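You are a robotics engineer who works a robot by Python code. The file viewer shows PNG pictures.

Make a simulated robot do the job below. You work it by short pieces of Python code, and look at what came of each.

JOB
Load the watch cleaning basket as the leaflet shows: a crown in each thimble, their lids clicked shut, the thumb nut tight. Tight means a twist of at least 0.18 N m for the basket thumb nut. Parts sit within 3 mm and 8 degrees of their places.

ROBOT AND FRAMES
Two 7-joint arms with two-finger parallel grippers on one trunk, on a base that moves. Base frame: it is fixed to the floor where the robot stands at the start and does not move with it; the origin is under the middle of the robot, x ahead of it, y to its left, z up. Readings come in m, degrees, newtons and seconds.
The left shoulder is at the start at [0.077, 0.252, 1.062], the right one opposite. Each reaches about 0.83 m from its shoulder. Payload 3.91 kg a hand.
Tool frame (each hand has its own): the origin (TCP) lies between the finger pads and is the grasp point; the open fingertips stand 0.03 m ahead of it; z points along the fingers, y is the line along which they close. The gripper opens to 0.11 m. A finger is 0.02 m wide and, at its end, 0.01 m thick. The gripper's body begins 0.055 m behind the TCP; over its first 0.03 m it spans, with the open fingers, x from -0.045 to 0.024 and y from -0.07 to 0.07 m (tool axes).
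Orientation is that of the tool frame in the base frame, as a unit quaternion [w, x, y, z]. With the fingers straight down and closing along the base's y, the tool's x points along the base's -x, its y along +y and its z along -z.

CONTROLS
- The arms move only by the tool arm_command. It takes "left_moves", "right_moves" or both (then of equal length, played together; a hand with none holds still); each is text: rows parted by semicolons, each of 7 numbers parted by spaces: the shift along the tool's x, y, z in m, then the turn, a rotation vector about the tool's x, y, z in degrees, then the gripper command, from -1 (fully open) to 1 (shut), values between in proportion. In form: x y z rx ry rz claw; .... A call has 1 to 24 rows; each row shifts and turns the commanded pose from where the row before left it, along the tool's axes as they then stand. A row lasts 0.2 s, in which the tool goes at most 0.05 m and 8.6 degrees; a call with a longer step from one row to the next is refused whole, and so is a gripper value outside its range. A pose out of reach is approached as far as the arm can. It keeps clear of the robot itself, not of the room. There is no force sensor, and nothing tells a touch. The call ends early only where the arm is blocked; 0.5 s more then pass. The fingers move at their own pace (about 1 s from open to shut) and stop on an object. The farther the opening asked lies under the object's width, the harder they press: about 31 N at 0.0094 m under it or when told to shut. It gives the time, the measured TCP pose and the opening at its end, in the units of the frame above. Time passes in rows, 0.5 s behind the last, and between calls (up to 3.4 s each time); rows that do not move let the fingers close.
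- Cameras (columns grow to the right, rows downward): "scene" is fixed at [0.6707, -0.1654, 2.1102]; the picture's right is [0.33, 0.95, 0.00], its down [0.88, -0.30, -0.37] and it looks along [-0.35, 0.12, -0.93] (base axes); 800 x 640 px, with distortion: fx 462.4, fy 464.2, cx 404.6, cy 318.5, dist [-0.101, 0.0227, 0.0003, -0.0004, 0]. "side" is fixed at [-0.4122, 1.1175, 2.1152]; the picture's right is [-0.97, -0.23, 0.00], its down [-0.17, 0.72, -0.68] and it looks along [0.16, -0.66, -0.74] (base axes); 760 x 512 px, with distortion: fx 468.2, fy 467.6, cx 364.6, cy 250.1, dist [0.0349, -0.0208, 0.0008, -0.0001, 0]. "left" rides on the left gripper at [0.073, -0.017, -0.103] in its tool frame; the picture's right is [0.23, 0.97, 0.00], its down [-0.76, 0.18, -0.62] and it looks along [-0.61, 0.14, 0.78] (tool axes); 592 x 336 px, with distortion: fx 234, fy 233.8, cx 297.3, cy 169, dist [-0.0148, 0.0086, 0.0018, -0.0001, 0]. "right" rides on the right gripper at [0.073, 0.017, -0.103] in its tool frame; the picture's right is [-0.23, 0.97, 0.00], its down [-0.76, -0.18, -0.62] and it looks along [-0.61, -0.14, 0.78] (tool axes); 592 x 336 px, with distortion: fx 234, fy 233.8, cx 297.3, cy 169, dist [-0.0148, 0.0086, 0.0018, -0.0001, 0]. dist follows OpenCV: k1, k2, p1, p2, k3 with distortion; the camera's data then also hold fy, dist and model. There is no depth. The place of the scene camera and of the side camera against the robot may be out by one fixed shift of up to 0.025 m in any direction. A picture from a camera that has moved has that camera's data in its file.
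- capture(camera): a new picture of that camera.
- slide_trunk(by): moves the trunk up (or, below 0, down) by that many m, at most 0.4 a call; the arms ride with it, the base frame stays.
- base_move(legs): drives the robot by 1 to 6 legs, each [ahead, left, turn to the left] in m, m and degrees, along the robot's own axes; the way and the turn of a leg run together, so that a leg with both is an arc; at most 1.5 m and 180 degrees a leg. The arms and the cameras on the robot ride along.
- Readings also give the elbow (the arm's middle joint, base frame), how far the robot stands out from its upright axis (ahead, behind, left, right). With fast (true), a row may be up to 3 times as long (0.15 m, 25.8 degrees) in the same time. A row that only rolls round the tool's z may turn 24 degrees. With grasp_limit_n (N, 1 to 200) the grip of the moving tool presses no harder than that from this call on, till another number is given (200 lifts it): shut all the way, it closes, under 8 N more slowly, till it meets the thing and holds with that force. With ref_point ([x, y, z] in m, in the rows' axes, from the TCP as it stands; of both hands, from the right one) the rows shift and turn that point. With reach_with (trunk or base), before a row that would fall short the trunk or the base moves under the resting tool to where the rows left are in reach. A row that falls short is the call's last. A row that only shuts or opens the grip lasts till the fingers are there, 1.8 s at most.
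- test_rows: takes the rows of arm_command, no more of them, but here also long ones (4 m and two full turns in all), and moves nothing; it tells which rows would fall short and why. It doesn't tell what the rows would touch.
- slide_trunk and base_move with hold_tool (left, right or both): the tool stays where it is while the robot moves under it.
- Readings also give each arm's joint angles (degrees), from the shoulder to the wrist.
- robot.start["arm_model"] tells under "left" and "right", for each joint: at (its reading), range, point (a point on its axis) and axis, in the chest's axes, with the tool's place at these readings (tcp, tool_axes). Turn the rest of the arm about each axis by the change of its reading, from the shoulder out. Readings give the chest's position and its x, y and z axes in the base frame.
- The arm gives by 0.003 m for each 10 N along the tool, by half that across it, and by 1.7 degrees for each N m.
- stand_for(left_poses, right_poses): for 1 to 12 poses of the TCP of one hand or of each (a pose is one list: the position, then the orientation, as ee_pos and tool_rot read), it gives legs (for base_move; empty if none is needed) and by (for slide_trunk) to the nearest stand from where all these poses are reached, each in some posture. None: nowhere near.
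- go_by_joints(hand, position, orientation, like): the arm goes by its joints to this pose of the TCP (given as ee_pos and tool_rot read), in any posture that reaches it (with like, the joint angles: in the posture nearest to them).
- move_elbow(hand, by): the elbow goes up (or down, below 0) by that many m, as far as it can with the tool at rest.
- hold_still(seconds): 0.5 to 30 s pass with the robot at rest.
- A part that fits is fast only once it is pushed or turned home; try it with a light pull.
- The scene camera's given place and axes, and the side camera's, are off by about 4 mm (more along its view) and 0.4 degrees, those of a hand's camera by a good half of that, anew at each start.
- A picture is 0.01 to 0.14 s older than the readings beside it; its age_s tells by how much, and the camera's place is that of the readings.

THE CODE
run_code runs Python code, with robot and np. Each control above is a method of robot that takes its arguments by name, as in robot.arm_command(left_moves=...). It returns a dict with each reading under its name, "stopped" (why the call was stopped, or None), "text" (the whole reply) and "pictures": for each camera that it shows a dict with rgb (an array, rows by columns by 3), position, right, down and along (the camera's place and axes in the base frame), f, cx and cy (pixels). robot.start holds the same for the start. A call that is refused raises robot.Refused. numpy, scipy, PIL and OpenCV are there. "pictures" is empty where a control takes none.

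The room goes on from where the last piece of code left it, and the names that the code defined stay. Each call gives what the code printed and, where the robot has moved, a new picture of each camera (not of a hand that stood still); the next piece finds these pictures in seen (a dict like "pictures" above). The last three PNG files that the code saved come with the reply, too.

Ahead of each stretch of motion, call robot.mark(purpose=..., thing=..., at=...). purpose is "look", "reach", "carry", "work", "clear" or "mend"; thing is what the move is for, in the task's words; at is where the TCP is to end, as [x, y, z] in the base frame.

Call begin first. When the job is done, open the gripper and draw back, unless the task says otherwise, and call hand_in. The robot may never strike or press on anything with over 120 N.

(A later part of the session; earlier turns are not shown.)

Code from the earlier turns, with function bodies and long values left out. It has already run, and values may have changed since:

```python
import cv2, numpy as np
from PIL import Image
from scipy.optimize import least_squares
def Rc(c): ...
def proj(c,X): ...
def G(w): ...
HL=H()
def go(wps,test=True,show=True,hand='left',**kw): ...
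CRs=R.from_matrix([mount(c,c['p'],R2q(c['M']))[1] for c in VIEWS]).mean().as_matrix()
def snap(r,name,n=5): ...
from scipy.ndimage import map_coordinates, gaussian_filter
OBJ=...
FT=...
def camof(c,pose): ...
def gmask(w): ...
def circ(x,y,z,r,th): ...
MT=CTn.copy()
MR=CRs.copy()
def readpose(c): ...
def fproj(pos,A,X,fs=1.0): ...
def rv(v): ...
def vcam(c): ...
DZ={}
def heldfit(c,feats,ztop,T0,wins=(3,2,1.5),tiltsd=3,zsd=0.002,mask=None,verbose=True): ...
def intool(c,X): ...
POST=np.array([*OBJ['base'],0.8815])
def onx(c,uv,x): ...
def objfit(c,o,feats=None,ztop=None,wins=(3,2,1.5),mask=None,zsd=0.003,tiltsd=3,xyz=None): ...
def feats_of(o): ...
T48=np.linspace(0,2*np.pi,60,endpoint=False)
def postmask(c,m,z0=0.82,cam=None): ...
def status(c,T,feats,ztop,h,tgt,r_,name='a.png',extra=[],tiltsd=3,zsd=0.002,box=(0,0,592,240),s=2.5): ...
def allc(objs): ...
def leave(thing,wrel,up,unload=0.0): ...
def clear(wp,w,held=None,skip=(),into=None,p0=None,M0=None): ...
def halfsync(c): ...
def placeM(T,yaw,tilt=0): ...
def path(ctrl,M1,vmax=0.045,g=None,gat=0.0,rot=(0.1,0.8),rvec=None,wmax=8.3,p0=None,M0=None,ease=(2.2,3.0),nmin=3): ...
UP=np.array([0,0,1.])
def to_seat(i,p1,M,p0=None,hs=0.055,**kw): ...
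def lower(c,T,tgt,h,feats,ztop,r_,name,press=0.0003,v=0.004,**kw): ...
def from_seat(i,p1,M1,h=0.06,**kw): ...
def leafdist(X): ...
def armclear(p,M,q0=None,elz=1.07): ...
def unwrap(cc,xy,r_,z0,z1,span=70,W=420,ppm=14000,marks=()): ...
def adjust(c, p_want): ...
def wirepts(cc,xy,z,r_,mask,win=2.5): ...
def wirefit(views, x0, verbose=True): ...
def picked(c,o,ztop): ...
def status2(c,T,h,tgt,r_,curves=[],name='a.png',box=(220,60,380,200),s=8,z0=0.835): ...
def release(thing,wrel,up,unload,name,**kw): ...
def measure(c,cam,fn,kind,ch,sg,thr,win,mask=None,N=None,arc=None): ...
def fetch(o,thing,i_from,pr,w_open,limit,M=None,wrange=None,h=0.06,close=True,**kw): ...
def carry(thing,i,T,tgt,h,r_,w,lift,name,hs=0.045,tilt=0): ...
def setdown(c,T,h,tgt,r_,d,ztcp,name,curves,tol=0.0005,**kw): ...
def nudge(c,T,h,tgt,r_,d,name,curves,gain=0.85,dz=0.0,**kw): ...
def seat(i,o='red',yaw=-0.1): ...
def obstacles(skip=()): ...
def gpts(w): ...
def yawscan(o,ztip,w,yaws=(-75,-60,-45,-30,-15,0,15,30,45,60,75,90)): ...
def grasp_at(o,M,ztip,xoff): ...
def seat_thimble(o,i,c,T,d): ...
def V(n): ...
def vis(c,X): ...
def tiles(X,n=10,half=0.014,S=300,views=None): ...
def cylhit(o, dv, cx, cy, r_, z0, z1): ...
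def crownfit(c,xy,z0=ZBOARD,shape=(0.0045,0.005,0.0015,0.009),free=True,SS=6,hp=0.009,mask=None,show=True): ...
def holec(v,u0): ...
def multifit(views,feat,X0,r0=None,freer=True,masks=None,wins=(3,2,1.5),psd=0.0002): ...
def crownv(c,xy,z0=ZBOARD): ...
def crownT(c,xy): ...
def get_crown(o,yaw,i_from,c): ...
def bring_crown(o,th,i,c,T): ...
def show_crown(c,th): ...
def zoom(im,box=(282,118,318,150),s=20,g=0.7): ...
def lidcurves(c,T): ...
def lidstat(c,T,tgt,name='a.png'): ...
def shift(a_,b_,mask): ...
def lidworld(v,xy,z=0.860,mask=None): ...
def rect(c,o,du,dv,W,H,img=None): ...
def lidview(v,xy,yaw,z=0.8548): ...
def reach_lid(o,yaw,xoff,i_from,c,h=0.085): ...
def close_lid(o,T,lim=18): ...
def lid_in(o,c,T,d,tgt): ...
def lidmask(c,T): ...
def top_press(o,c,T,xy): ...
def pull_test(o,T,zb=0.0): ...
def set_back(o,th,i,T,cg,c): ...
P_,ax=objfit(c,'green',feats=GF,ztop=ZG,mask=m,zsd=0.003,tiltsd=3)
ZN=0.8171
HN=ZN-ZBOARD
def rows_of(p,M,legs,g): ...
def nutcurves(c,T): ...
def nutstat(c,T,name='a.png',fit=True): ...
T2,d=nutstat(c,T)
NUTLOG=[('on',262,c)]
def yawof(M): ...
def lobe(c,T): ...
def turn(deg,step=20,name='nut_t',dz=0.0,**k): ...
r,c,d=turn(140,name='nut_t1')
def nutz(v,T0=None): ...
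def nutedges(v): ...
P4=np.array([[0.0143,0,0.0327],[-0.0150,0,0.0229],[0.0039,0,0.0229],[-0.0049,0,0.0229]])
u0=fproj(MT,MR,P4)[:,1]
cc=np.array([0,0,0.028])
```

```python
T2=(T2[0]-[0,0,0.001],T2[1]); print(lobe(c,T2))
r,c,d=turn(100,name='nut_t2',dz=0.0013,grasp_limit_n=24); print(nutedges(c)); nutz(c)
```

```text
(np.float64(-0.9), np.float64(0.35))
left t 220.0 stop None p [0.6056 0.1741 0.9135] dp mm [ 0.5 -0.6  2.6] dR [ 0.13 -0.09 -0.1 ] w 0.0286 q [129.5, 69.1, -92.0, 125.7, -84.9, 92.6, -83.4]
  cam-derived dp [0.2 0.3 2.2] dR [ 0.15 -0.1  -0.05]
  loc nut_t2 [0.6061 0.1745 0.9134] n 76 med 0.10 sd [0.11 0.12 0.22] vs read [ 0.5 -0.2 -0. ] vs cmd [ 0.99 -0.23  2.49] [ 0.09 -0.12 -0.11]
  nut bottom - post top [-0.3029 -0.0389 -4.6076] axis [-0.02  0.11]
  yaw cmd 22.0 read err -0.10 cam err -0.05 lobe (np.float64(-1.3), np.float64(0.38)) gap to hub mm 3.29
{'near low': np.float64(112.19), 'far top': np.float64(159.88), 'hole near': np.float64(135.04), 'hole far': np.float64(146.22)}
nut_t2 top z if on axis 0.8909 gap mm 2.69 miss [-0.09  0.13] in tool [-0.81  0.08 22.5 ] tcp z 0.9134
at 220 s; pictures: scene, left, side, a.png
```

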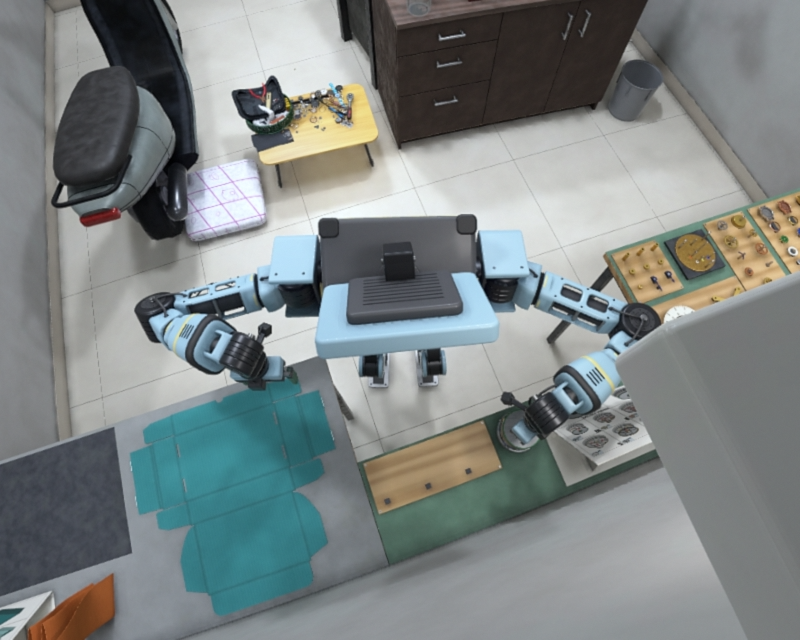

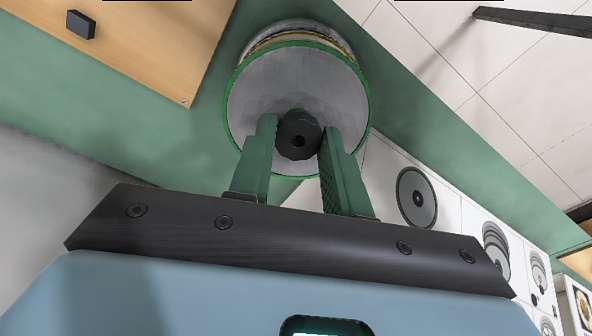

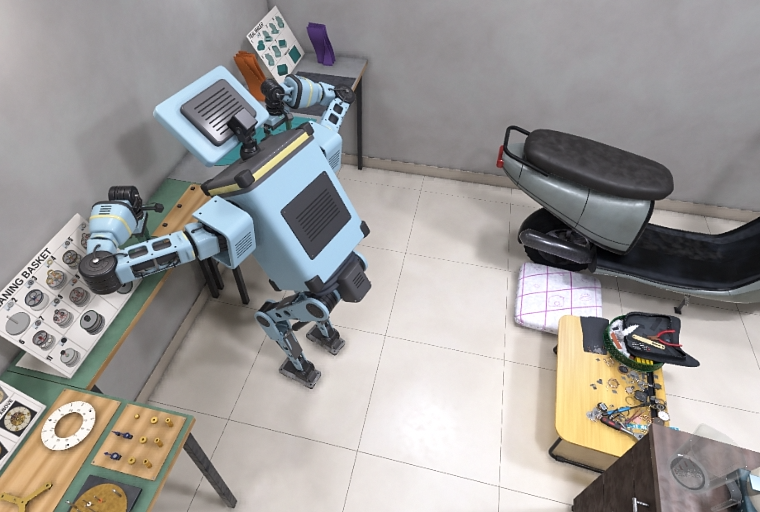

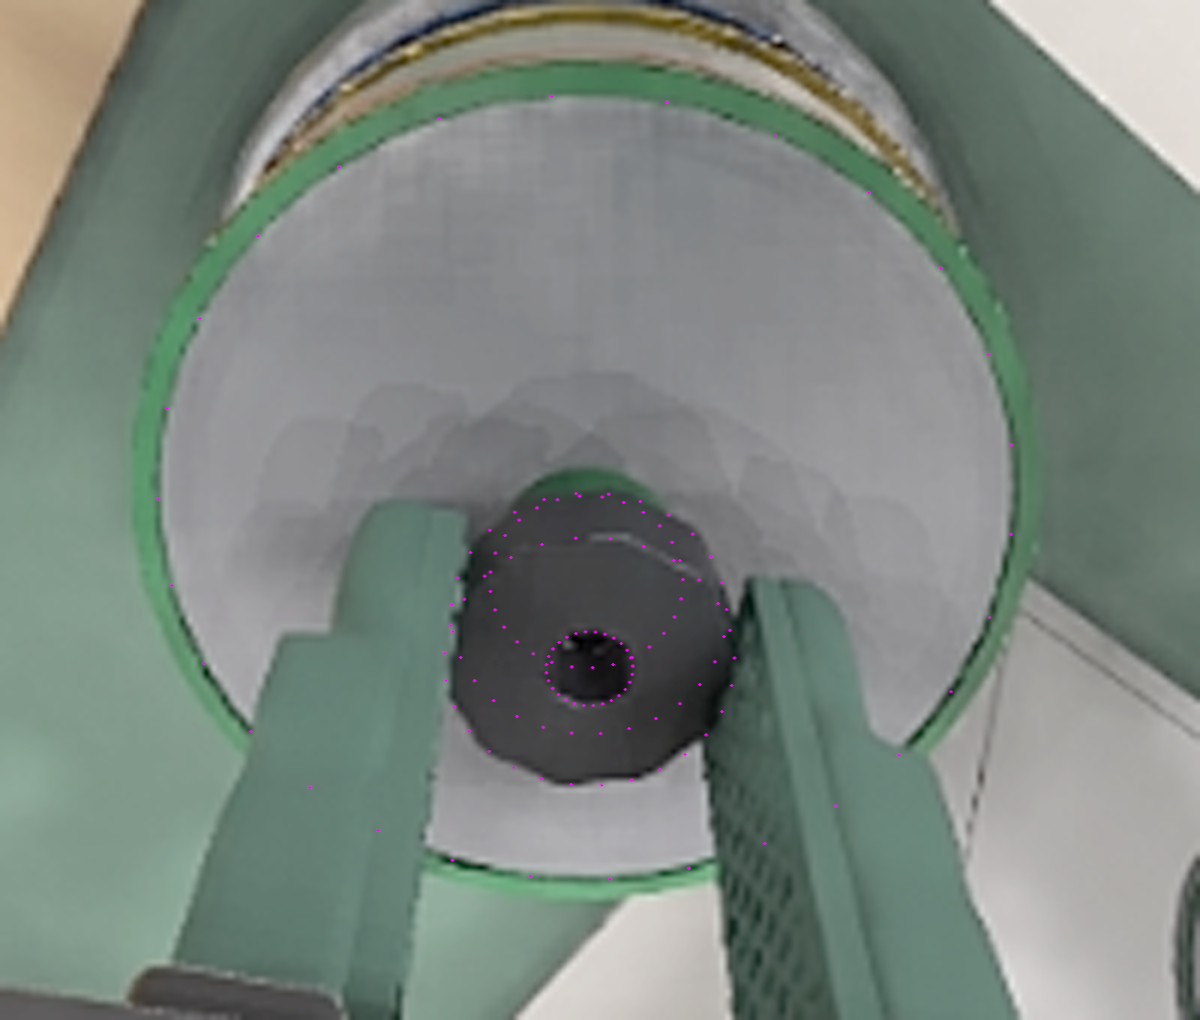

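```python
r,c,d=turn(82,step=21,name='nut_t3'); print(nutedges(c)); nutz(c)
```

```text
left t 221.3 stop None p [0.6052 0.1746 0.9138] dp mm [ 0.1 -0.1  2.9] dR [0.06 0.1  0.16] w 0.0286 q [128.8, 69.0, -91.3, 125.6, -84.9, 92.8, -165.2]
  cam-derived dp [ 1.5 -0.6  2. ] dR [-0.    0.05  0.11]
  loc nut_t3 [0.6065 0.1751 0.9133] n 79 med 0.10 sd [0.12 0.12 0.23] vs read [ 0.6  0.6 -0.1] vs cmd [1.4  0.37 2.36] [-0.01  0.07  0.17]
  nut bottom - post top [-0.2535 -0.1361 -4.7447] axis [ 0.29 -0.06]
  yaw cmd -60.0 read err 0.15 cam err 0.11 lobe (np.float64(-1.1), np.float64(0.36)) gap to hub mm 3.16
{'near low': np.float64(112.28), 'far top': np.float64(159.91), 'hole near': np.float64(134.92), 'hole far': np.float64(145.88)}
nut_t3 top z if on axis 0.8911 gap mm 2.93 miss [-0.23 -0.22] in tool [-0.6  -0.06 22.12] tcp z 0.9133
at 221 s; pictures: scene, left, side, a.png
```

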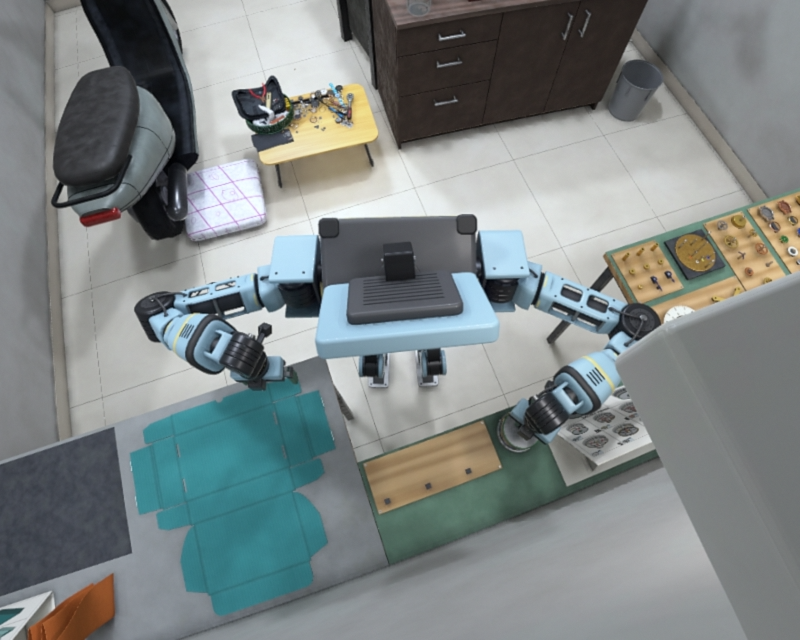

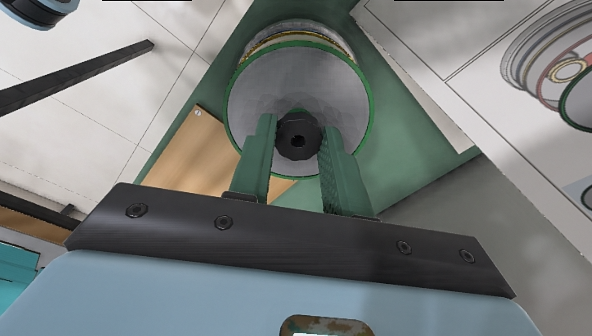

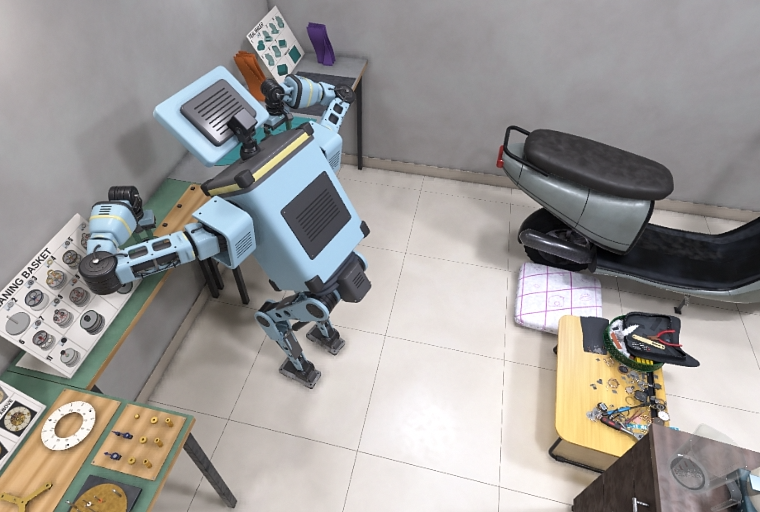

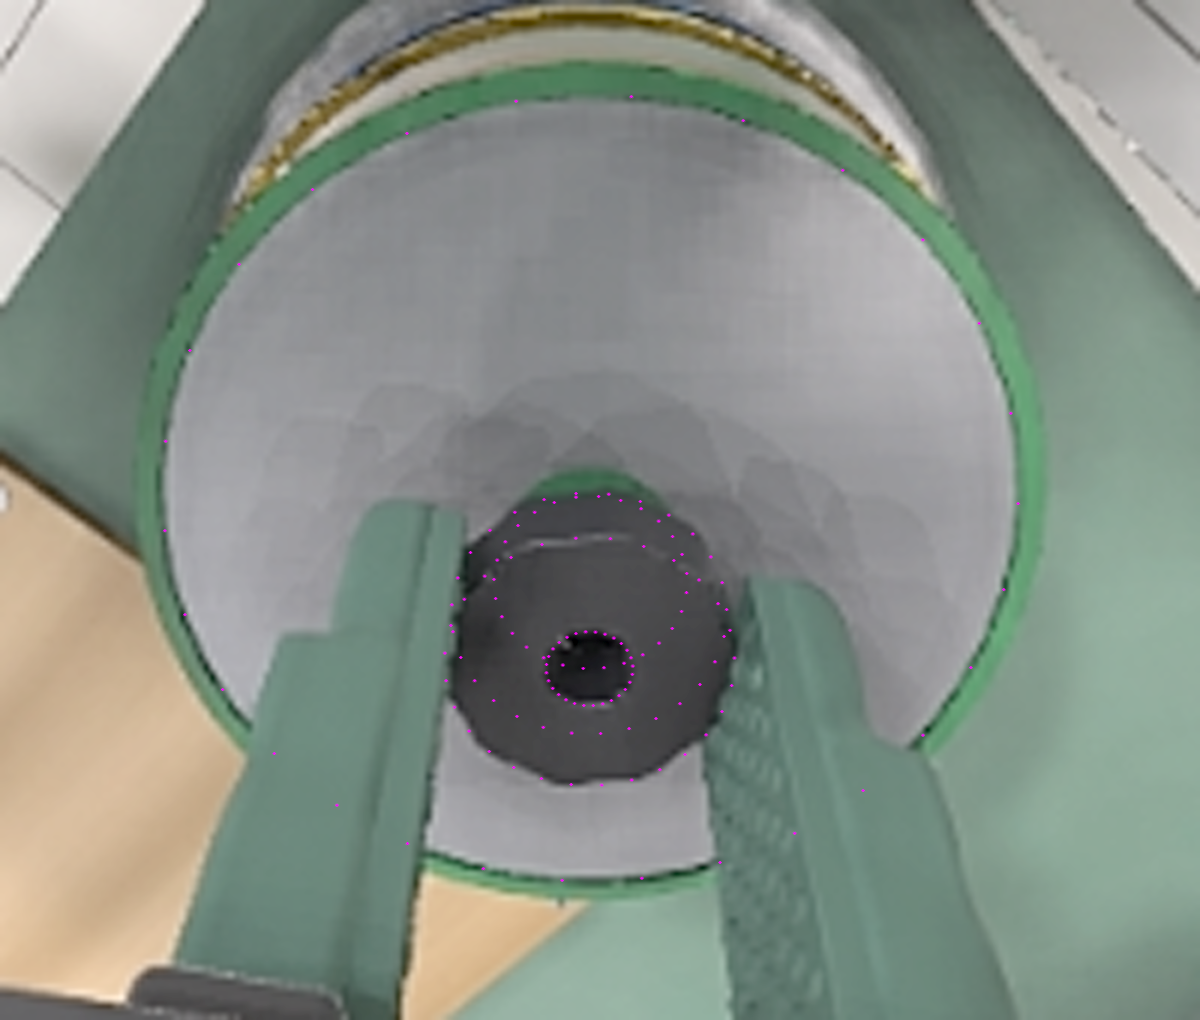

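```python
def nutfit(v,T0,show=False,rl=0.0147,amp=0.00036):
    I=np.log(v['rgb'].astype(float).mean(2)+8); x=np.r_[T0[0],0.0,rl]; A0=v['tM'].T
    def pts(x,th,z): 
        rr=x[4]+amp*np.cos(10*(th-x[3])); return np.c_[x[0]+rr*np.cos(th),x[1]+rr*np.sin(th),x[2]+z+0*th]
    arcs=[(np.radians(np.arange(128,246,2.5)),0.0),(np.radians(np.r_[-48:-28:2.5,18:44:2.5]),0.0098)]
    for it in range(3):
        obs=[]
        for th,z in arcs:
            u=fproj(MT,MR,pts(x,th,z)); tg=fproj(MT,MR,circ(x[0],x[1],x[2]+z,rl,th+1e-3))-fproj(MT,MR,circ(x[0],x[1],x[2]+z,rl,th)); n=np.c_[tg[:,1],-tg[:,0]]; n/=np.linalg.norm(n,axis=1,keepdims=True)
            n*=np.sign(((u-fproj(MT,MR,np.array([[x[0],x[1],x[2]+z]])))*n).sum(1))[:,None]; s=np.arange(-2,2.01,0.05)
            P=map_coordinates(v['rgb'].astype(float).mean(2),[u[:,None,1]+n[:,None,1]*s,u[:,None,0]+n[:,None,0]*s],order=3); g=np.gradient(P,axis=1).clip(0)**2
            e=(g*s).sum(1)/g.sum(1); ok=(P[:,-1]-P[:,0]>20); obs.append((th[ok],z,(u+n*e[:,None])[ok],n[ok]))
        def res(p):
            xx=x+p*[1e-3,1e-3,1e-3,1e-2,1e-3]
            return np.r_[np.concatenate([((fproj(MT,MR,pts(xx,th,z))-u)*n).sum(1) for th,z,u,n in obs])/0.3,(xx[4]-rl)/0.00001,(xx[2]-T0[0][2])/0.00001]
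        s_=least_squares(res,np.zeros(5),loss='soft_l1'); x=x+s_.x*[1e-3,1e-3,1e-3,1e-2,1e-3]
    X=v['tp']+v['tM']@x[:3]; o=vcam(v)['position']; dv=X-o; ctr=np.array(OBJ['green'])
    t=((ctr-o[:2])@dv[:2])/(dv[:2]@dv[:2]); Y=o+t*dv
    print(v['name'],'in tool',(x[:3]*1e3).round(2),'lobe %.1f'%np.degrees(x[3]),'| on axis: gap %.2f'%((Y[2]-HN-0.8736)*1e3),'miss',((Y[:2]-ctr)*1e3).round(2),'n',[len(o_[0]) for o_ in obs],'rms %.2f'%(np.std(s_.fun[:-2])*0.3),'tcp z %.4f'%v['tp'][2]); return x
Tq=(np.array([-0.0006,0,0.0229]),T2[1])
for n in ['nut_over','nut_in','nut_on','nut_t1','nut_t2','nut_t3']: nutfit(V(n),Tq)
Image.fromarray(np.vstack([np.hstack([zoom(V(n)['rgb'],(268,102,330,166),10,0.5) for n in row]) for row in (['nut_on','nut_t1'],['nut_t2','nut_t3'])])).save('a.png')
```

```text
nut_over in tool [-0.37 -0.1  22.9 ] lobe 0.2 | on axis: gap 12.14 miss [1.3  0.12] n [46, 13] rms 0.16 tcp z 0.9234
nut_in in tool [-0.34 -0.18 22.9 ] lobe -0.2 | on axis: gap 4.07 miss [-0.48 -0.04] n [46, 13] rms 0.16 tcp z 0.9155
nut_on in tool [-0.39 -0.16 22.9 ] lobe -0.1 | on axis: gap 4.06 miss [-0.45 -0.04] n [46, 13] rms 0.20 tcp z 0.9153
nut_t1 in tool [-1.21  0.13 22.9 ] lobe -0.5 | on axis: gap 4.54 miss [-0.17 -0.17] n [46, 5] rms 0.22 tcp z 0.9140
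nut_t2 in tool [-0.94 -0.   22.9 ] lobe -2.2 | on axis: gap 2.56 miss [-0.1   0.15] n [48, 17] rms 0.33 tcp z 0.9134
nut_t3 in tool [-0.92 -0.01 22.9 ] lobe -1.8 | on axis: gap 2.50 miss [-0.2  -0.19] n [48, 19] rms 0.22 tcp z 0.9133
at 221 s; pictures: a.png
```

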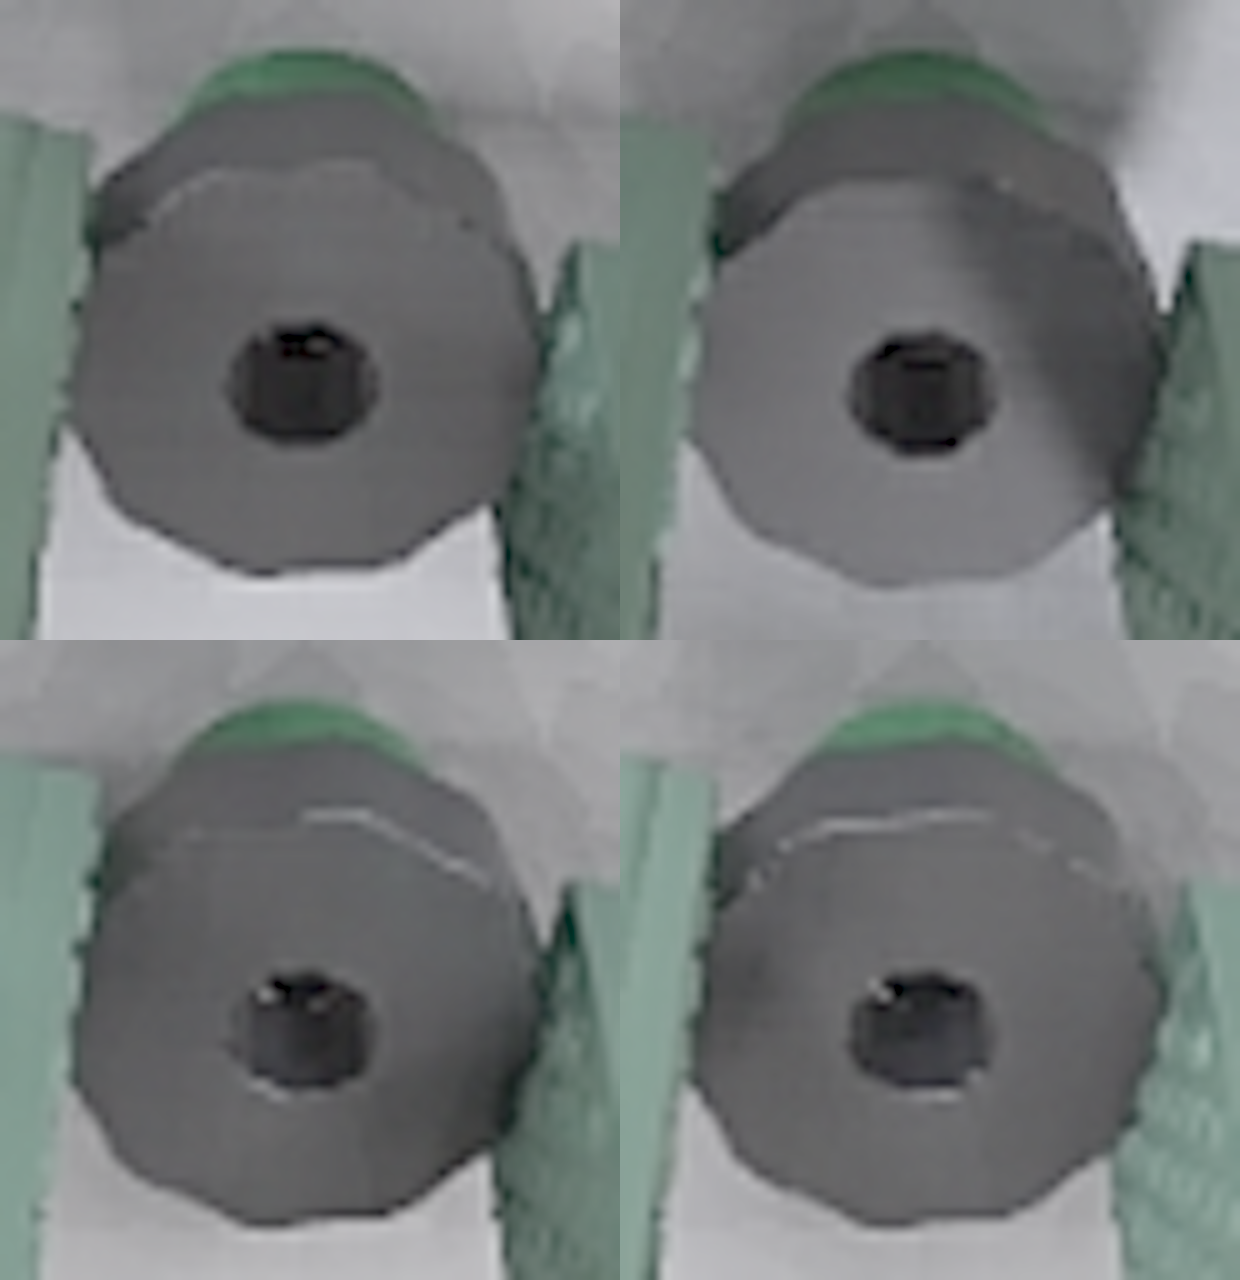

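```python
def rimprofile(v,z,r0,ch='lum',sg=-1,ctr=None,win=0.0012,N=1440,minc=12):
    cam=vcam(v); ctr=OBJ['green'] if ctr is None else ctr; th=np.linspace(0,2*np.pi,N,endpoint=False); rr=np.arange(-win,win+1e-9,0.00005)
    X=np.stack([ctr[0]+(r0+rr[None])*np.cos(th[:,None]),ctr[1]+(r0+rr[None])*np.sin(th[:,None]),z+0*rr[None]*th[:,None]],-1)
    u=proj(cam,X.reshape(-1,3)).reshape(N,len(rr),2); I=v['rgb'].astype(float); A={'lum':I@[0.299,0.587,0.114],'R':I[...,0]}[ch]
    P=map_coordinates(A,[u[...,1],u[...,0]],order=3,mode='nearest'); g=(sg*np.gradient(P,axis=1)).clip(0)**2; e=(g*rr).sum(1)/(g.sum(1)+1e-9)
    m=gmask(v['w']); uc=u[:,len(rr)//2].round().astype(int); ok=(uc[:,0]>3)&(uc[:,0]<588)&(uc[:,1]>3)&(uc[:,1]<332); ok[ok]=m[uc[ok,1],uc[ok,0]]==0
    ok&=sg*(P[:,-1]-P[:,0])>minc
    return th,e,ok
def spectrum(th,e,ok,Ns):
    from scipy.ndimage import gaussian_filter1d as gf
    w=ok.astype(float); s=len(th)/360*6; e2=np.clip(e-gf(e*w,s,mode='wrap')/(gf(w,s,mode='wrap')+1e-9),-0.0003,0.0003)
    return np.array([2*np.sum(w*e2*np.exp(-1j*n*th))/w.sum() for n in Ns])
Ns=np.arange(14,130)
import matplotlib; matplotlib.use('Agg'); import matplotlib.pyplot as plt
names=['green_left','nut_over','nut_in','nut_on','nut_t1','nut_t2','nut_t3']
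fig,ax=plt.subplots(2,1,figsize=(13,8))
for n in names:
    v=V(n); th,e,ok=rimprofile(v,FT['grim'][0]+DZ['green'],FT['grim'][1],'R'); S=spectrum(th,e,ok,Ns); ax[0].plot(Ns,abs(S)*1e3,label=n)
    k=np.argsort(-abs(S))[:3]; print(n,ok.sum(),[(int(Ns[i]),round(abs(S[i])*1e3,3),round(np.degrees(np.angle(S[i])))) for i in k])
    ax[1].plot(np.degrees(th),np.where(ok,e,np.nan)*1e3+0.5*names.index(n))
ax[0].legend(); fig.savefig('a.png',dpi=100)
```

```text
Traceback (most recent call last):
  File "code146", line 14, in <module>
    import matplotlib; matplotlib.use('Agg'); import matplotlib.pyplot as plt
    ^^^^^^^^^^^^^^^^^
ModuleNotFoundError: No module named 'matplotlib'
at 221 s; pictures: none, as the robot has not moved
```

```python
names=['green_left','nut_over','nut_in','nut_on','nut_t1','nut_t2','nut_t3']
for lab,z,r0,ch,sg in [('inner',FT['grim'][0]+DZ['green'],FT['grim'][1],'R',-1)]:
    for n in names:
        v=V(n); th,e,ok=rimprofile(v,z,r0,ch,sg); S=spectrum(th,e,ok,Ns)
        k=np.argsort(-abs(S))[:4]; print(n,ok.sum(),[(int(Ns[i]),float(round(abs(S[i])*1e3,3)),round(np.degrees(np.angle(S[i])))) for i in k],'|',[(N_,float(round(abs(S[N_-14])*1e3,3)),round(np.degrees(np.angle(S[N_-14])))) for N_ in (32,40,48,64)])
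Image.fromarray(np.vstack([zoom(V(n)['rgb'],(215,10,385,70),8,0.8) for n in ['nut_on','nut_t2','nut_t3']])).save('a.png')
```

```text
green_left 1155 [(48, 0.038, 8), (32, 0.035, -88), (68, 0.029, 66), (16, 0.029, 155)] | [(32, 0.035, -88), (40, 0.004, 17), (48, 0.038, 8), (64, 0.017, 111)]
nut_over 1067 [(48, 0.043, 16), (15, 0.028, 162), (36, 0.025, -174), (19, 0.024, -179)] | [(32, 0.017, -116), (40, 0.009, 81), (48, 0.043, 16), (64, 0.008, -31)]
nut_in 1041 [(48, 0.05, 1), (54, 0.032, 120), (37, 0.031, -49), (32, 0.03, -159)] | [(32, 0.03, -159), (40, 0.02, -81), (48, 0.05, 1), (64, 0.017, -112)]
nut_on 1042 [(48, 0.059, -2), (54, 0.03, 122), (43, 0.028, -83), (45, 0.027, 64)] | [(32, 0.026, -143), (40, 0.022, -44), (48, 0.059, -2), (64, 0.01, -104)]
nut_t1 1039 [(48, 0.055, -7), (28, 0.026, 1), (36, 0.025, 40), (52, 0.024, -153)] | [(32, 0.021, -173), (40, 0.005, 178), (48, 0.055, -7), (64, 0.011, -136)]
nut_t2 1032 [(48, 0.036, 32), (33, 0.032, -176), (49, 0.024, 159), (29, 0.023, -69)] | [(32, 0.016, 18), (40, 0.007, -106), (48, 0.036, 32), (64, 0.007, 120)]
nut_t3 1026 [(48, 0.039, -5), (28, 0.025, -122), (18, 0.023, -50), (20, 0.022, 96)] | [(32, 0.021, 86), (40, 0.017, 172), (48, 0.039, -5), (64, 0.006, 154)]
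at 221 s; pictures: a.png
```

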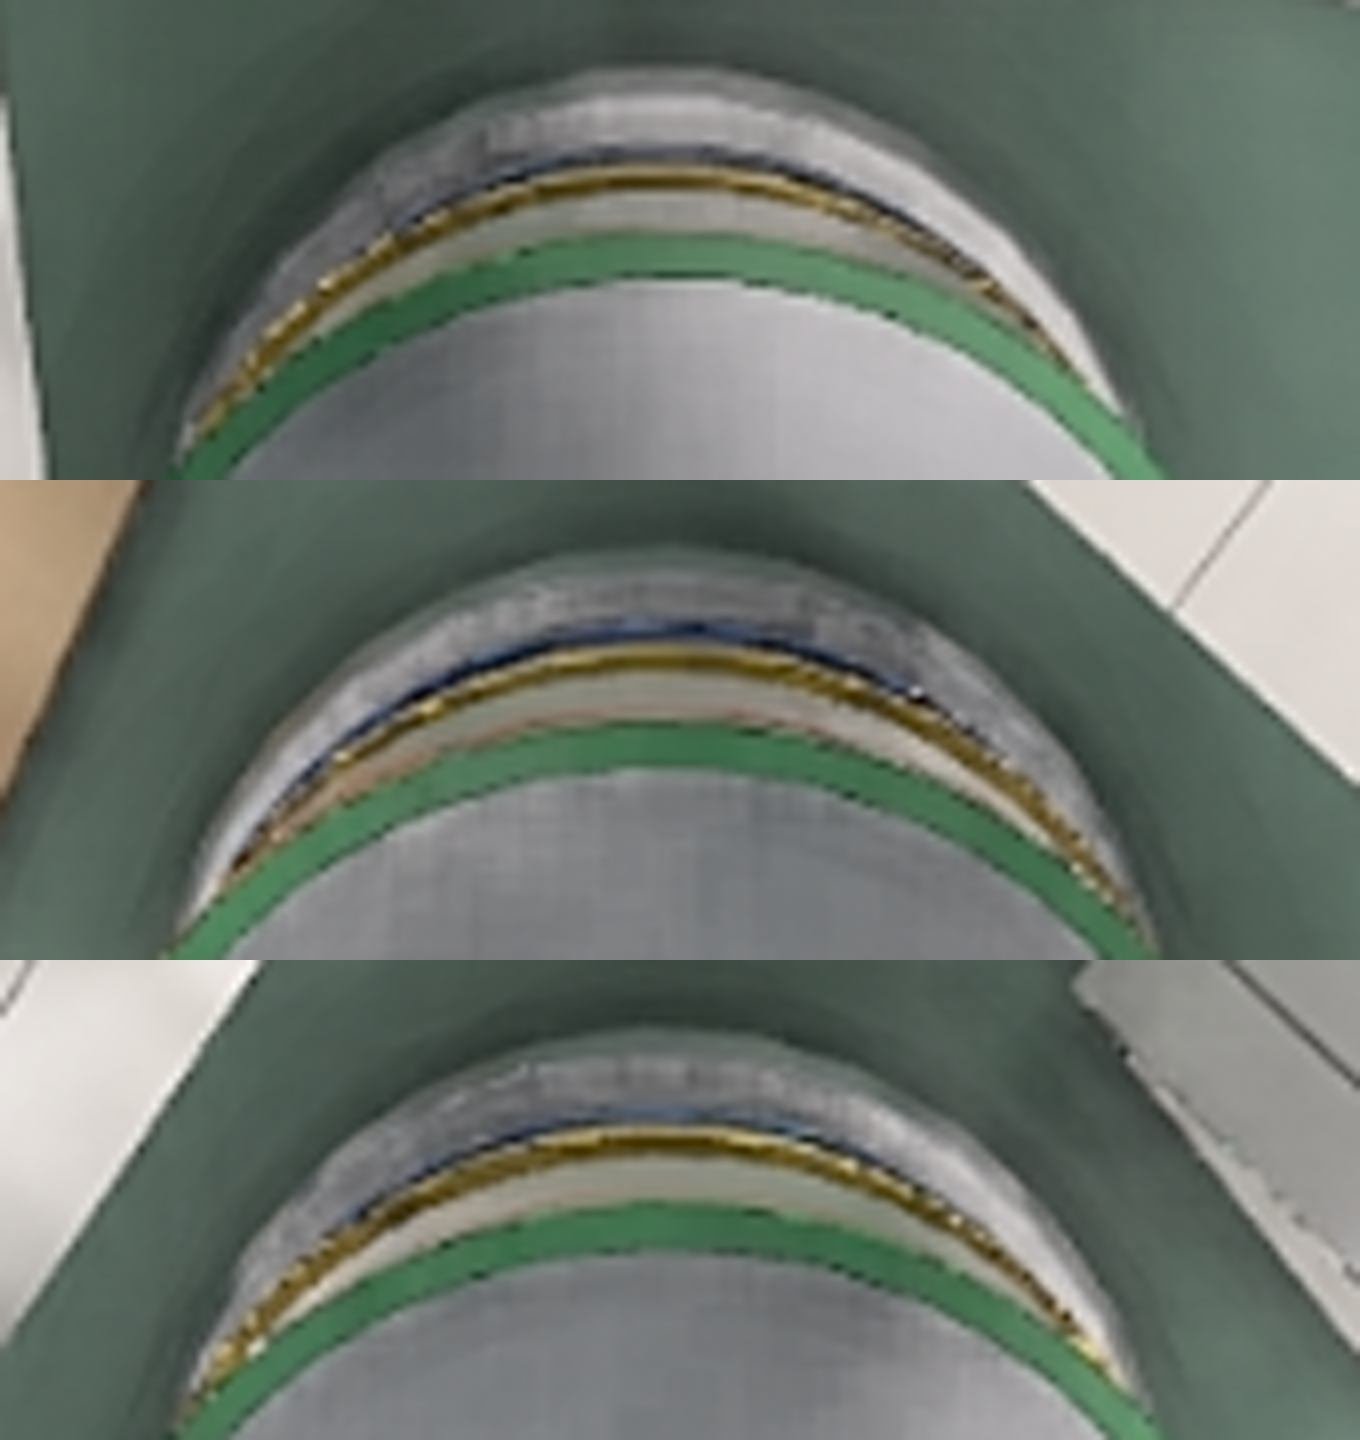

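```python
def baseprof(v,z=0.7990,r0=0.055):
    th,e,ok=rimprofile(v,z,r0,'lum',-1,ctr=OBJ['base'],win=0.0022,minc=5)
    o=vcam(v)['position']; a0=np.arctan2(o[1]-OBJ['base'][1],o[0]-OBJ['base'][0]); ok&=np.cos(th-a0)>np.cos(np.radians(52)); return th,e,ok
Nb=np.arange(16,70)
for n in ['lid1_left','crown1_left','th1_left','lid1_set','lid1_top','lid3_left','green_down','nut_over','nut_in','nut_on','nut_t1','nut_t2','nut_t3']:
    v=V(n)
    if 'tp' not in v: v['tp'],v['tM']=readpose(v)
    th,e,ok=baseprof(v)
    if ok.sum()<30: print(n,'few'); continue
    S=spectrum(th,e,ok,Nb); k=np.argsort(-abs(S))[:2]
    print(n,ok.sum(),'mean %.2f'%(e[ok].mean()*1e3),[(int(Nb[i]),float(round(abs(S[i])*1e3,3))) for i in k],'|',[(N_,float(round(abs(S[N_-16])*1e3,3)),round(np.degrees(np.angle(S[N_-16])))) for N_ in (24,28,32,36,48)])
```

```text
lid1_left 416 mean -0.07 [(43, 0.1), (17, 0.098)] | [(24, 0.053, 169), (28, 0.027, -170), (32, 0.051, 10), (36, 0.031, -56), (48, 0.047, 38)]
crown1_left 416 mean -0.15 [(23, 0.076), (22, 0.075)] | [(24, 0.071, 102), (28, 0.072, 178), (32, 0.018, -74), (36, 0.012, -32), (48, 0.043, -159)]
th1_left 416 mean -0.20 [(26, 0.113), (25, 0.107)] | [(24, 0.079, 92), (28, 0.054, -145), (32, 0.06, 106), (36, 0.059, -154), (48, 0.027, -18)]
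lid1_set 416 mean -0.32 [(23, 0.129), (22, 0.121)] | [(24, 0.121, -160), (28, 0.062, -97), (32, 0.039, 31), (36, 0.033, -121), (48, 0.024, -100)]
lid1_top 416 mean -0.22 [(26, 0.099), (34, 0.098)] | [(24, 0.066, 71), (28, 0.06, -148), (32, 0.069, -149), (36, 0.051, -28), (48, 0.066, 31)]
lid3_left 416 mean -0.09 [(35, 0.142), (34, 0.132)] | [(24, 0.1, -134), (28, 0.105, 60), (32, 0.04, 45), (36, 0.123, 105), (48, 0.081, -119)]
green_down 289 mean 0.36 [(28, 0.124), (27, 0.112)] | [(24, 0.078, 35), (28, 0.124, 172), (32, 0.081, -33), (36, 0.041, -152), (48, 0.091, -93)]
nut_over 416 mean -0.84 [(23, 0.14), (22, 0.139)] | [(24, 0.11, 25), (28, 0.019, 13), (32, 0.063, -62), (36, 0.031, -146), (48, 0.046, 20)]
nut_in 416 mean -0.81 [(25, 0.134), (26, 0.128)] | [(24, 0.109, 115), (28, 0.04, 81), (32, 0.089, -120), (36, 0.049, -101), (48, 0.032, -156)]
nut_on 416 mean -0.86 [(25, 0.165), (26, 0.156)] | [(24, 0.135, 143), (28, 0.055, 49), (32, 0.085, -116), (36, 0.045, -137), (48, 0.009, 56)]
nut_t1 416 mean -1.07 [(19, 0.102), (18, 0.09)] | [(24, 0.073, -33), (28, 0.046, -46), (32, 0.053, -147), (36, 0.02, -126), (48, 0.024, 135)]
nut_t2 416 mean -0.52 [(18, 0.166), (17, 0.157)] | [(24, 0.094, -98), (28, 0.066, -62), (32, 0.072, 133), (36, 0.053, 138), (48, 0.021, 161)]
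nut_t3 416 mean -0.42 [(21, 0.12), (33, 0.114)] | [(24, 0.057, -77), (28, 0.04, -14), (32, 0.109, -60), (36, 0.076, -100), (48, 0.064, -165)]
at 221 s; pictures: none, as the robot has not moved
```

```python
def bore(v):
    im=v['rgb'].astype(float); x0,y0,x1,y1=288,130,310,151; s=19
    a_=cv2.resize(im[y0:y1,x0:x1],None,fx=s,fy=s,interpolation=cv2.INTER_CUBIC); a_=(255*np.clip(a_/50,0,1)**0.8).astype(np.uint8).copy()
    for X in (circ(*POST[:2],0.8815,0.003,T48),):
        for q in (proj(vcam(v),X)-[x0,y0]+.5)*s-.5: cv2.circle(a_,(int(q[0]),int(q[1])),1,(255,0,255),-1)
    cv2.putText(a_,v['name'],(5,20),0,0.6,(255,255,0),1); return a_
Image.fromarray(np.vstack([np.hstack([bore(V(n)) for n in row]) for row in (['nut_over','nut_in','nut_on'],['nut_t1','nut_t2','nut_t3'])])).save('a.png')
```

```text
at 221 s; pictures: a.png
```

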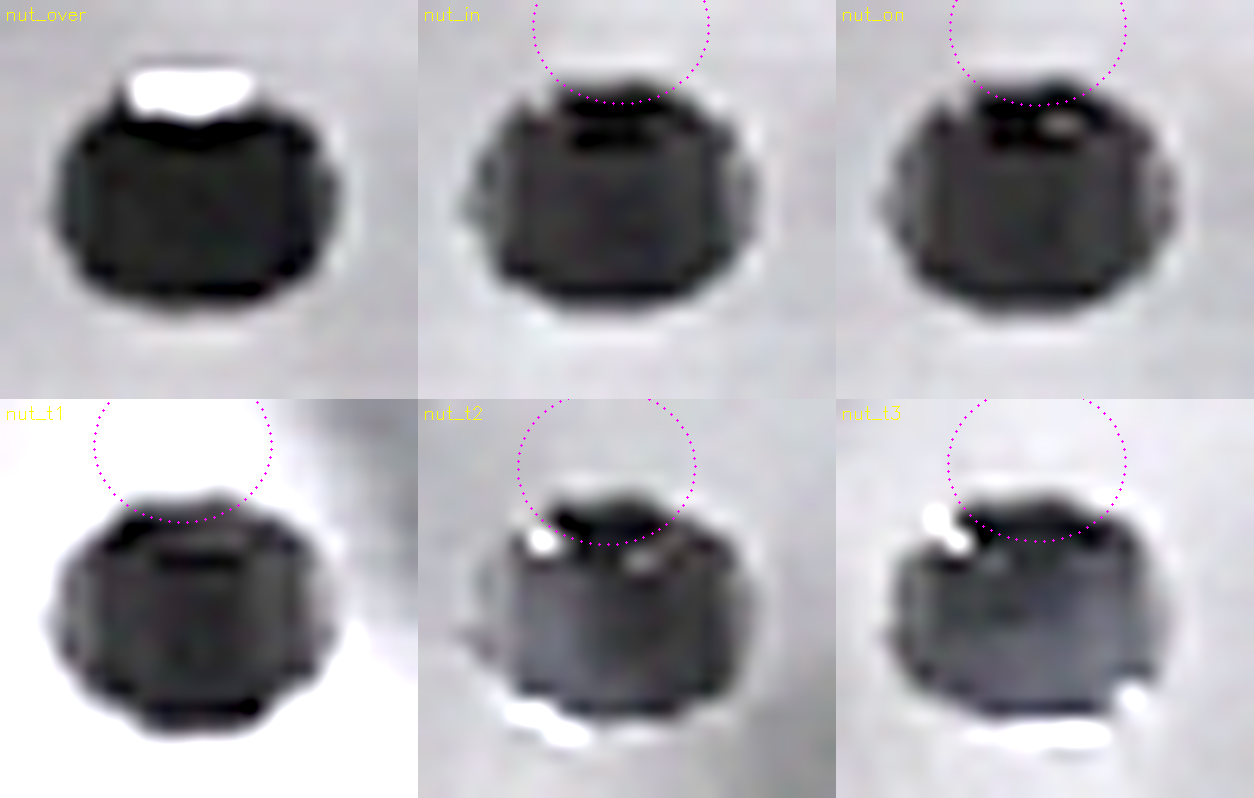

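```python
robot.mark(purpose='work',thing='thumb nut',at=[HL.p[0],HL.p[1],0.9135])
r=go([dict(p=HL.p+UP*0.0024),dict(g=G(0.042)),dict(rv=[0,0,-324],n=14,w=24)]); c=snap(r,'nut_b1')
Tq=(np.array([-0.0006,0,0.0224]),T2[1]); T_,d=nutstat(c,Tq,fit=False); x=nutfit(c,Tq)
def coverphase(v):
    out=[]
    for z,r0,ch,sg in [(FT['grim'][0]+DZ['green'],FT['grim'][1],'R',-1),(FT['grim'][0]+DZ['green'],FT['grim'][1],'lum',-1)]:
        th,e,ok=rimprofile(v,z,r0,ch,sg,minc=8); out.append(spectrum(th,e,ok,[48])[0])
    S=np.mean(out); return 'facets %.3f mm, phase %d'%(abs(S)*1e3,round(np.degrees(np.angle(S))))
print(coverphase(c),'yaw err',(yawof(c['M'])-yawof(HL.M)),(yawof(Rc(c).T@CRs)-yawof(HL.M)))
```

```text
left t 225.2 stop None p [0.6067 0.1757 0.9127] dp mm [ 1.6  1.  -0.6] dR [-0.25 -0.07 -0.  ] w 0.0423 q [135.7, 69.0, -98.5, 125.7, -83.5, 90.5, 158.3]
  cam-derived dp [-0.1  0.6  0.5] dR [-0.09 -0.03  0.03]
  loc nut_b1 [0.6075 0.1754 0.9134] n 64 med 0.10 sd [0.13 0.11 0.23] vs read [1.5 0.1 0. ] vs cmd [2.34 0.76 0.1 ] [-0.19 -0.09  0.02]
  nut bottom - post top [ 0.4454  0.0395 -5.1088] axis [0.05 0.01]
nut_b1 in tool [-0.95 -0.92 22.4 ] lobe -1.8 | on axis: gap 2.83 miss [-0.51 -0.06] n [48, 14] rms 0.29 tcp z 0.9134
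facets 0.045 mm, phase 8 yaw err -0.00021243213654997817 0.030422307887093325
at 225 s; pictures: scene, left, side, a.png
```

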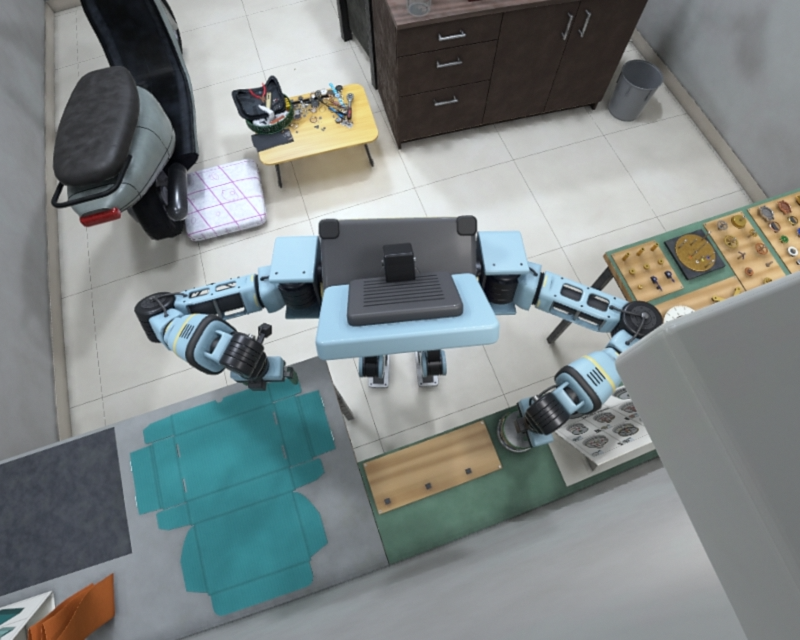

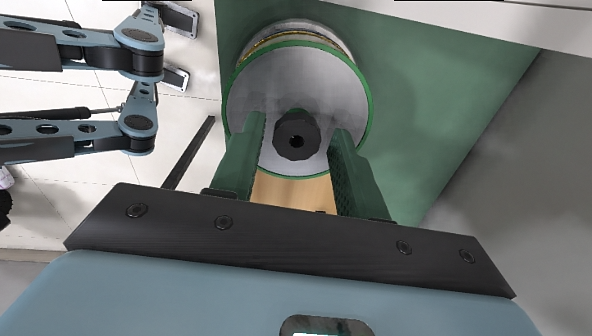

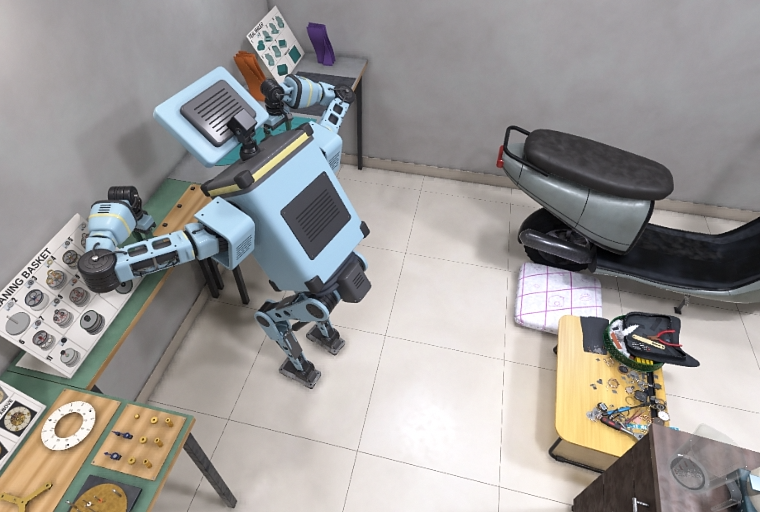

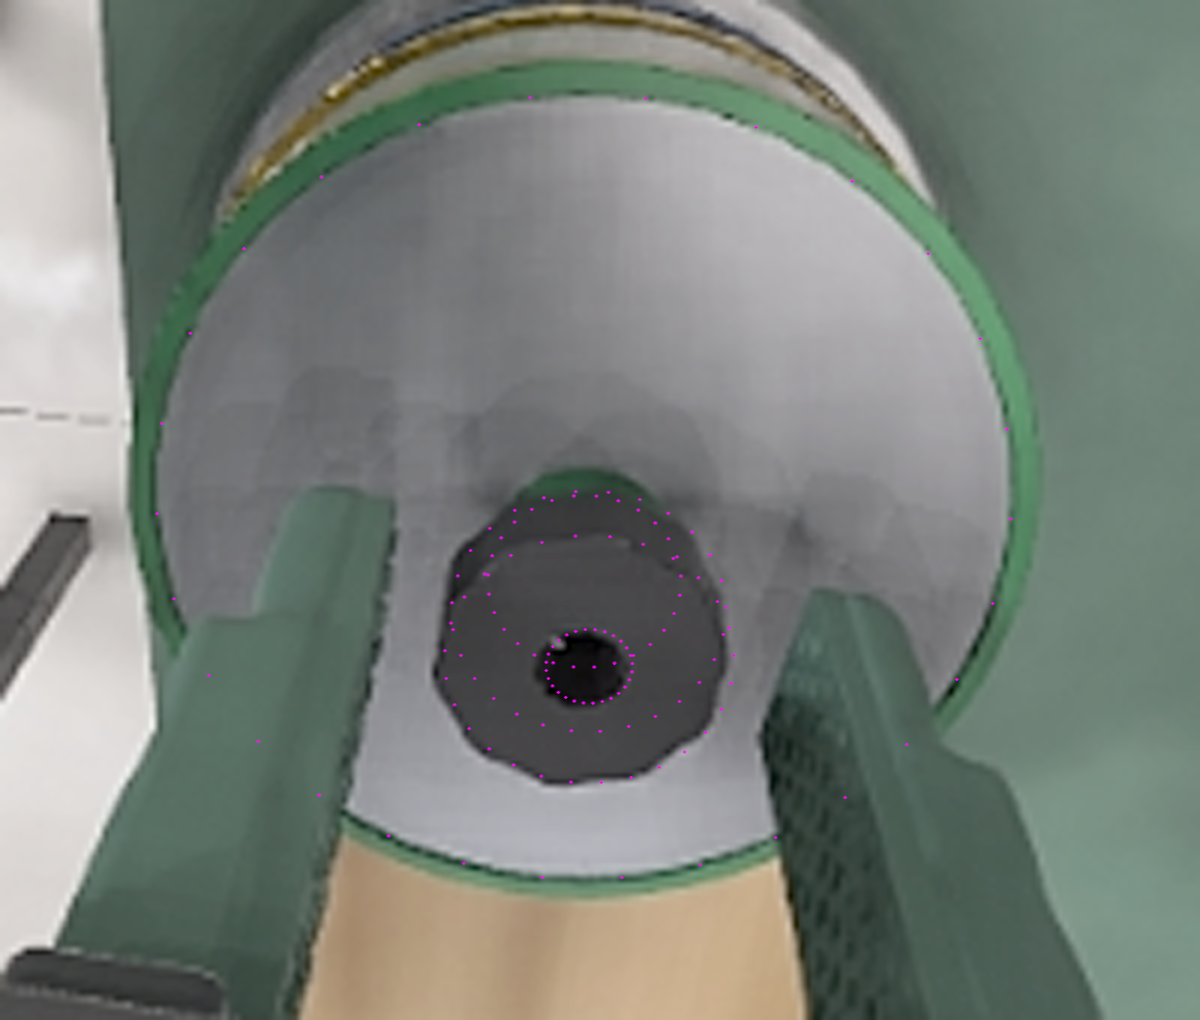

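```python
def stroke(deg,name,shift_,press,lim=24):
    n=int(np.ceil(deg/22))
    r=go([dict(p=HL.p+np.r_[shift_,0],g=G(0.034)),dict(g=1),dict(p=HL.p+np.r_[shift_,-press]),dict(rv=[0,0,deg],n=n,w=24)],grasp_limit_n=lim); return r,report(r,name)
def report(r,name):
    c=snap(r,name); T_,d=nutstat(c,Tq,fit=False); c['nut']=nutfit(c,Tq); yc=yawof(HL.M); w_=lambda a:(a+180)%360-180
    print('  ',coverphase(c),'| yaw cmd %.1f'%yc,'err read %.2f cam %.2f'%(w_(yawof(c['M'])-yc),w_(yawof(Rc(c).T@CRs)-yc)),'j7',c['q'][6]); return c
r,c=stroke(326.25,'nut_s2',[-0.0008,-0.0002],0.003)
```

```text
left t 229.8 stop None p [0.6063 0.1728 0.913 ] dp mm [ 2.  -1.7  2.7] dR [-0.16 -0.04 -0.52] w 0.0289 q [130.3, 69.2, -92.6, 125.9, -84.7, 92.3, -167.9]
  cam-derived dp [1.1 1.7 2.3] dR [-0.23 -0.12 -0.43]
  loc nut_s2 [0.6065 0.175  0.9125] n 80 med 0.11 sd [0.12 0.11 0.22] vs read [ 0.8  0.9 -0.4] vs cmd [2.2  0.51 2.2 ] [-0.23 -0.08 -0.43]
  nut bottom - post top [-0.1845 -0.3917 -6.0074] axis [0.13 0.15]
nut_s2 in tool [-0.21 -0.11 22.4 ] lobe -1.9 | on axis: gap 1.33 miss [-0.22 -0.18] n [48, 18] rms 0.18 tcp z 0.9125
   facets 0.031 mm, phase -8 | yaw cmd -62.2 err read -0.52 cam -0.43 j7 -167.9
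at 230 s; pictures: scene, left, side, a.png
```

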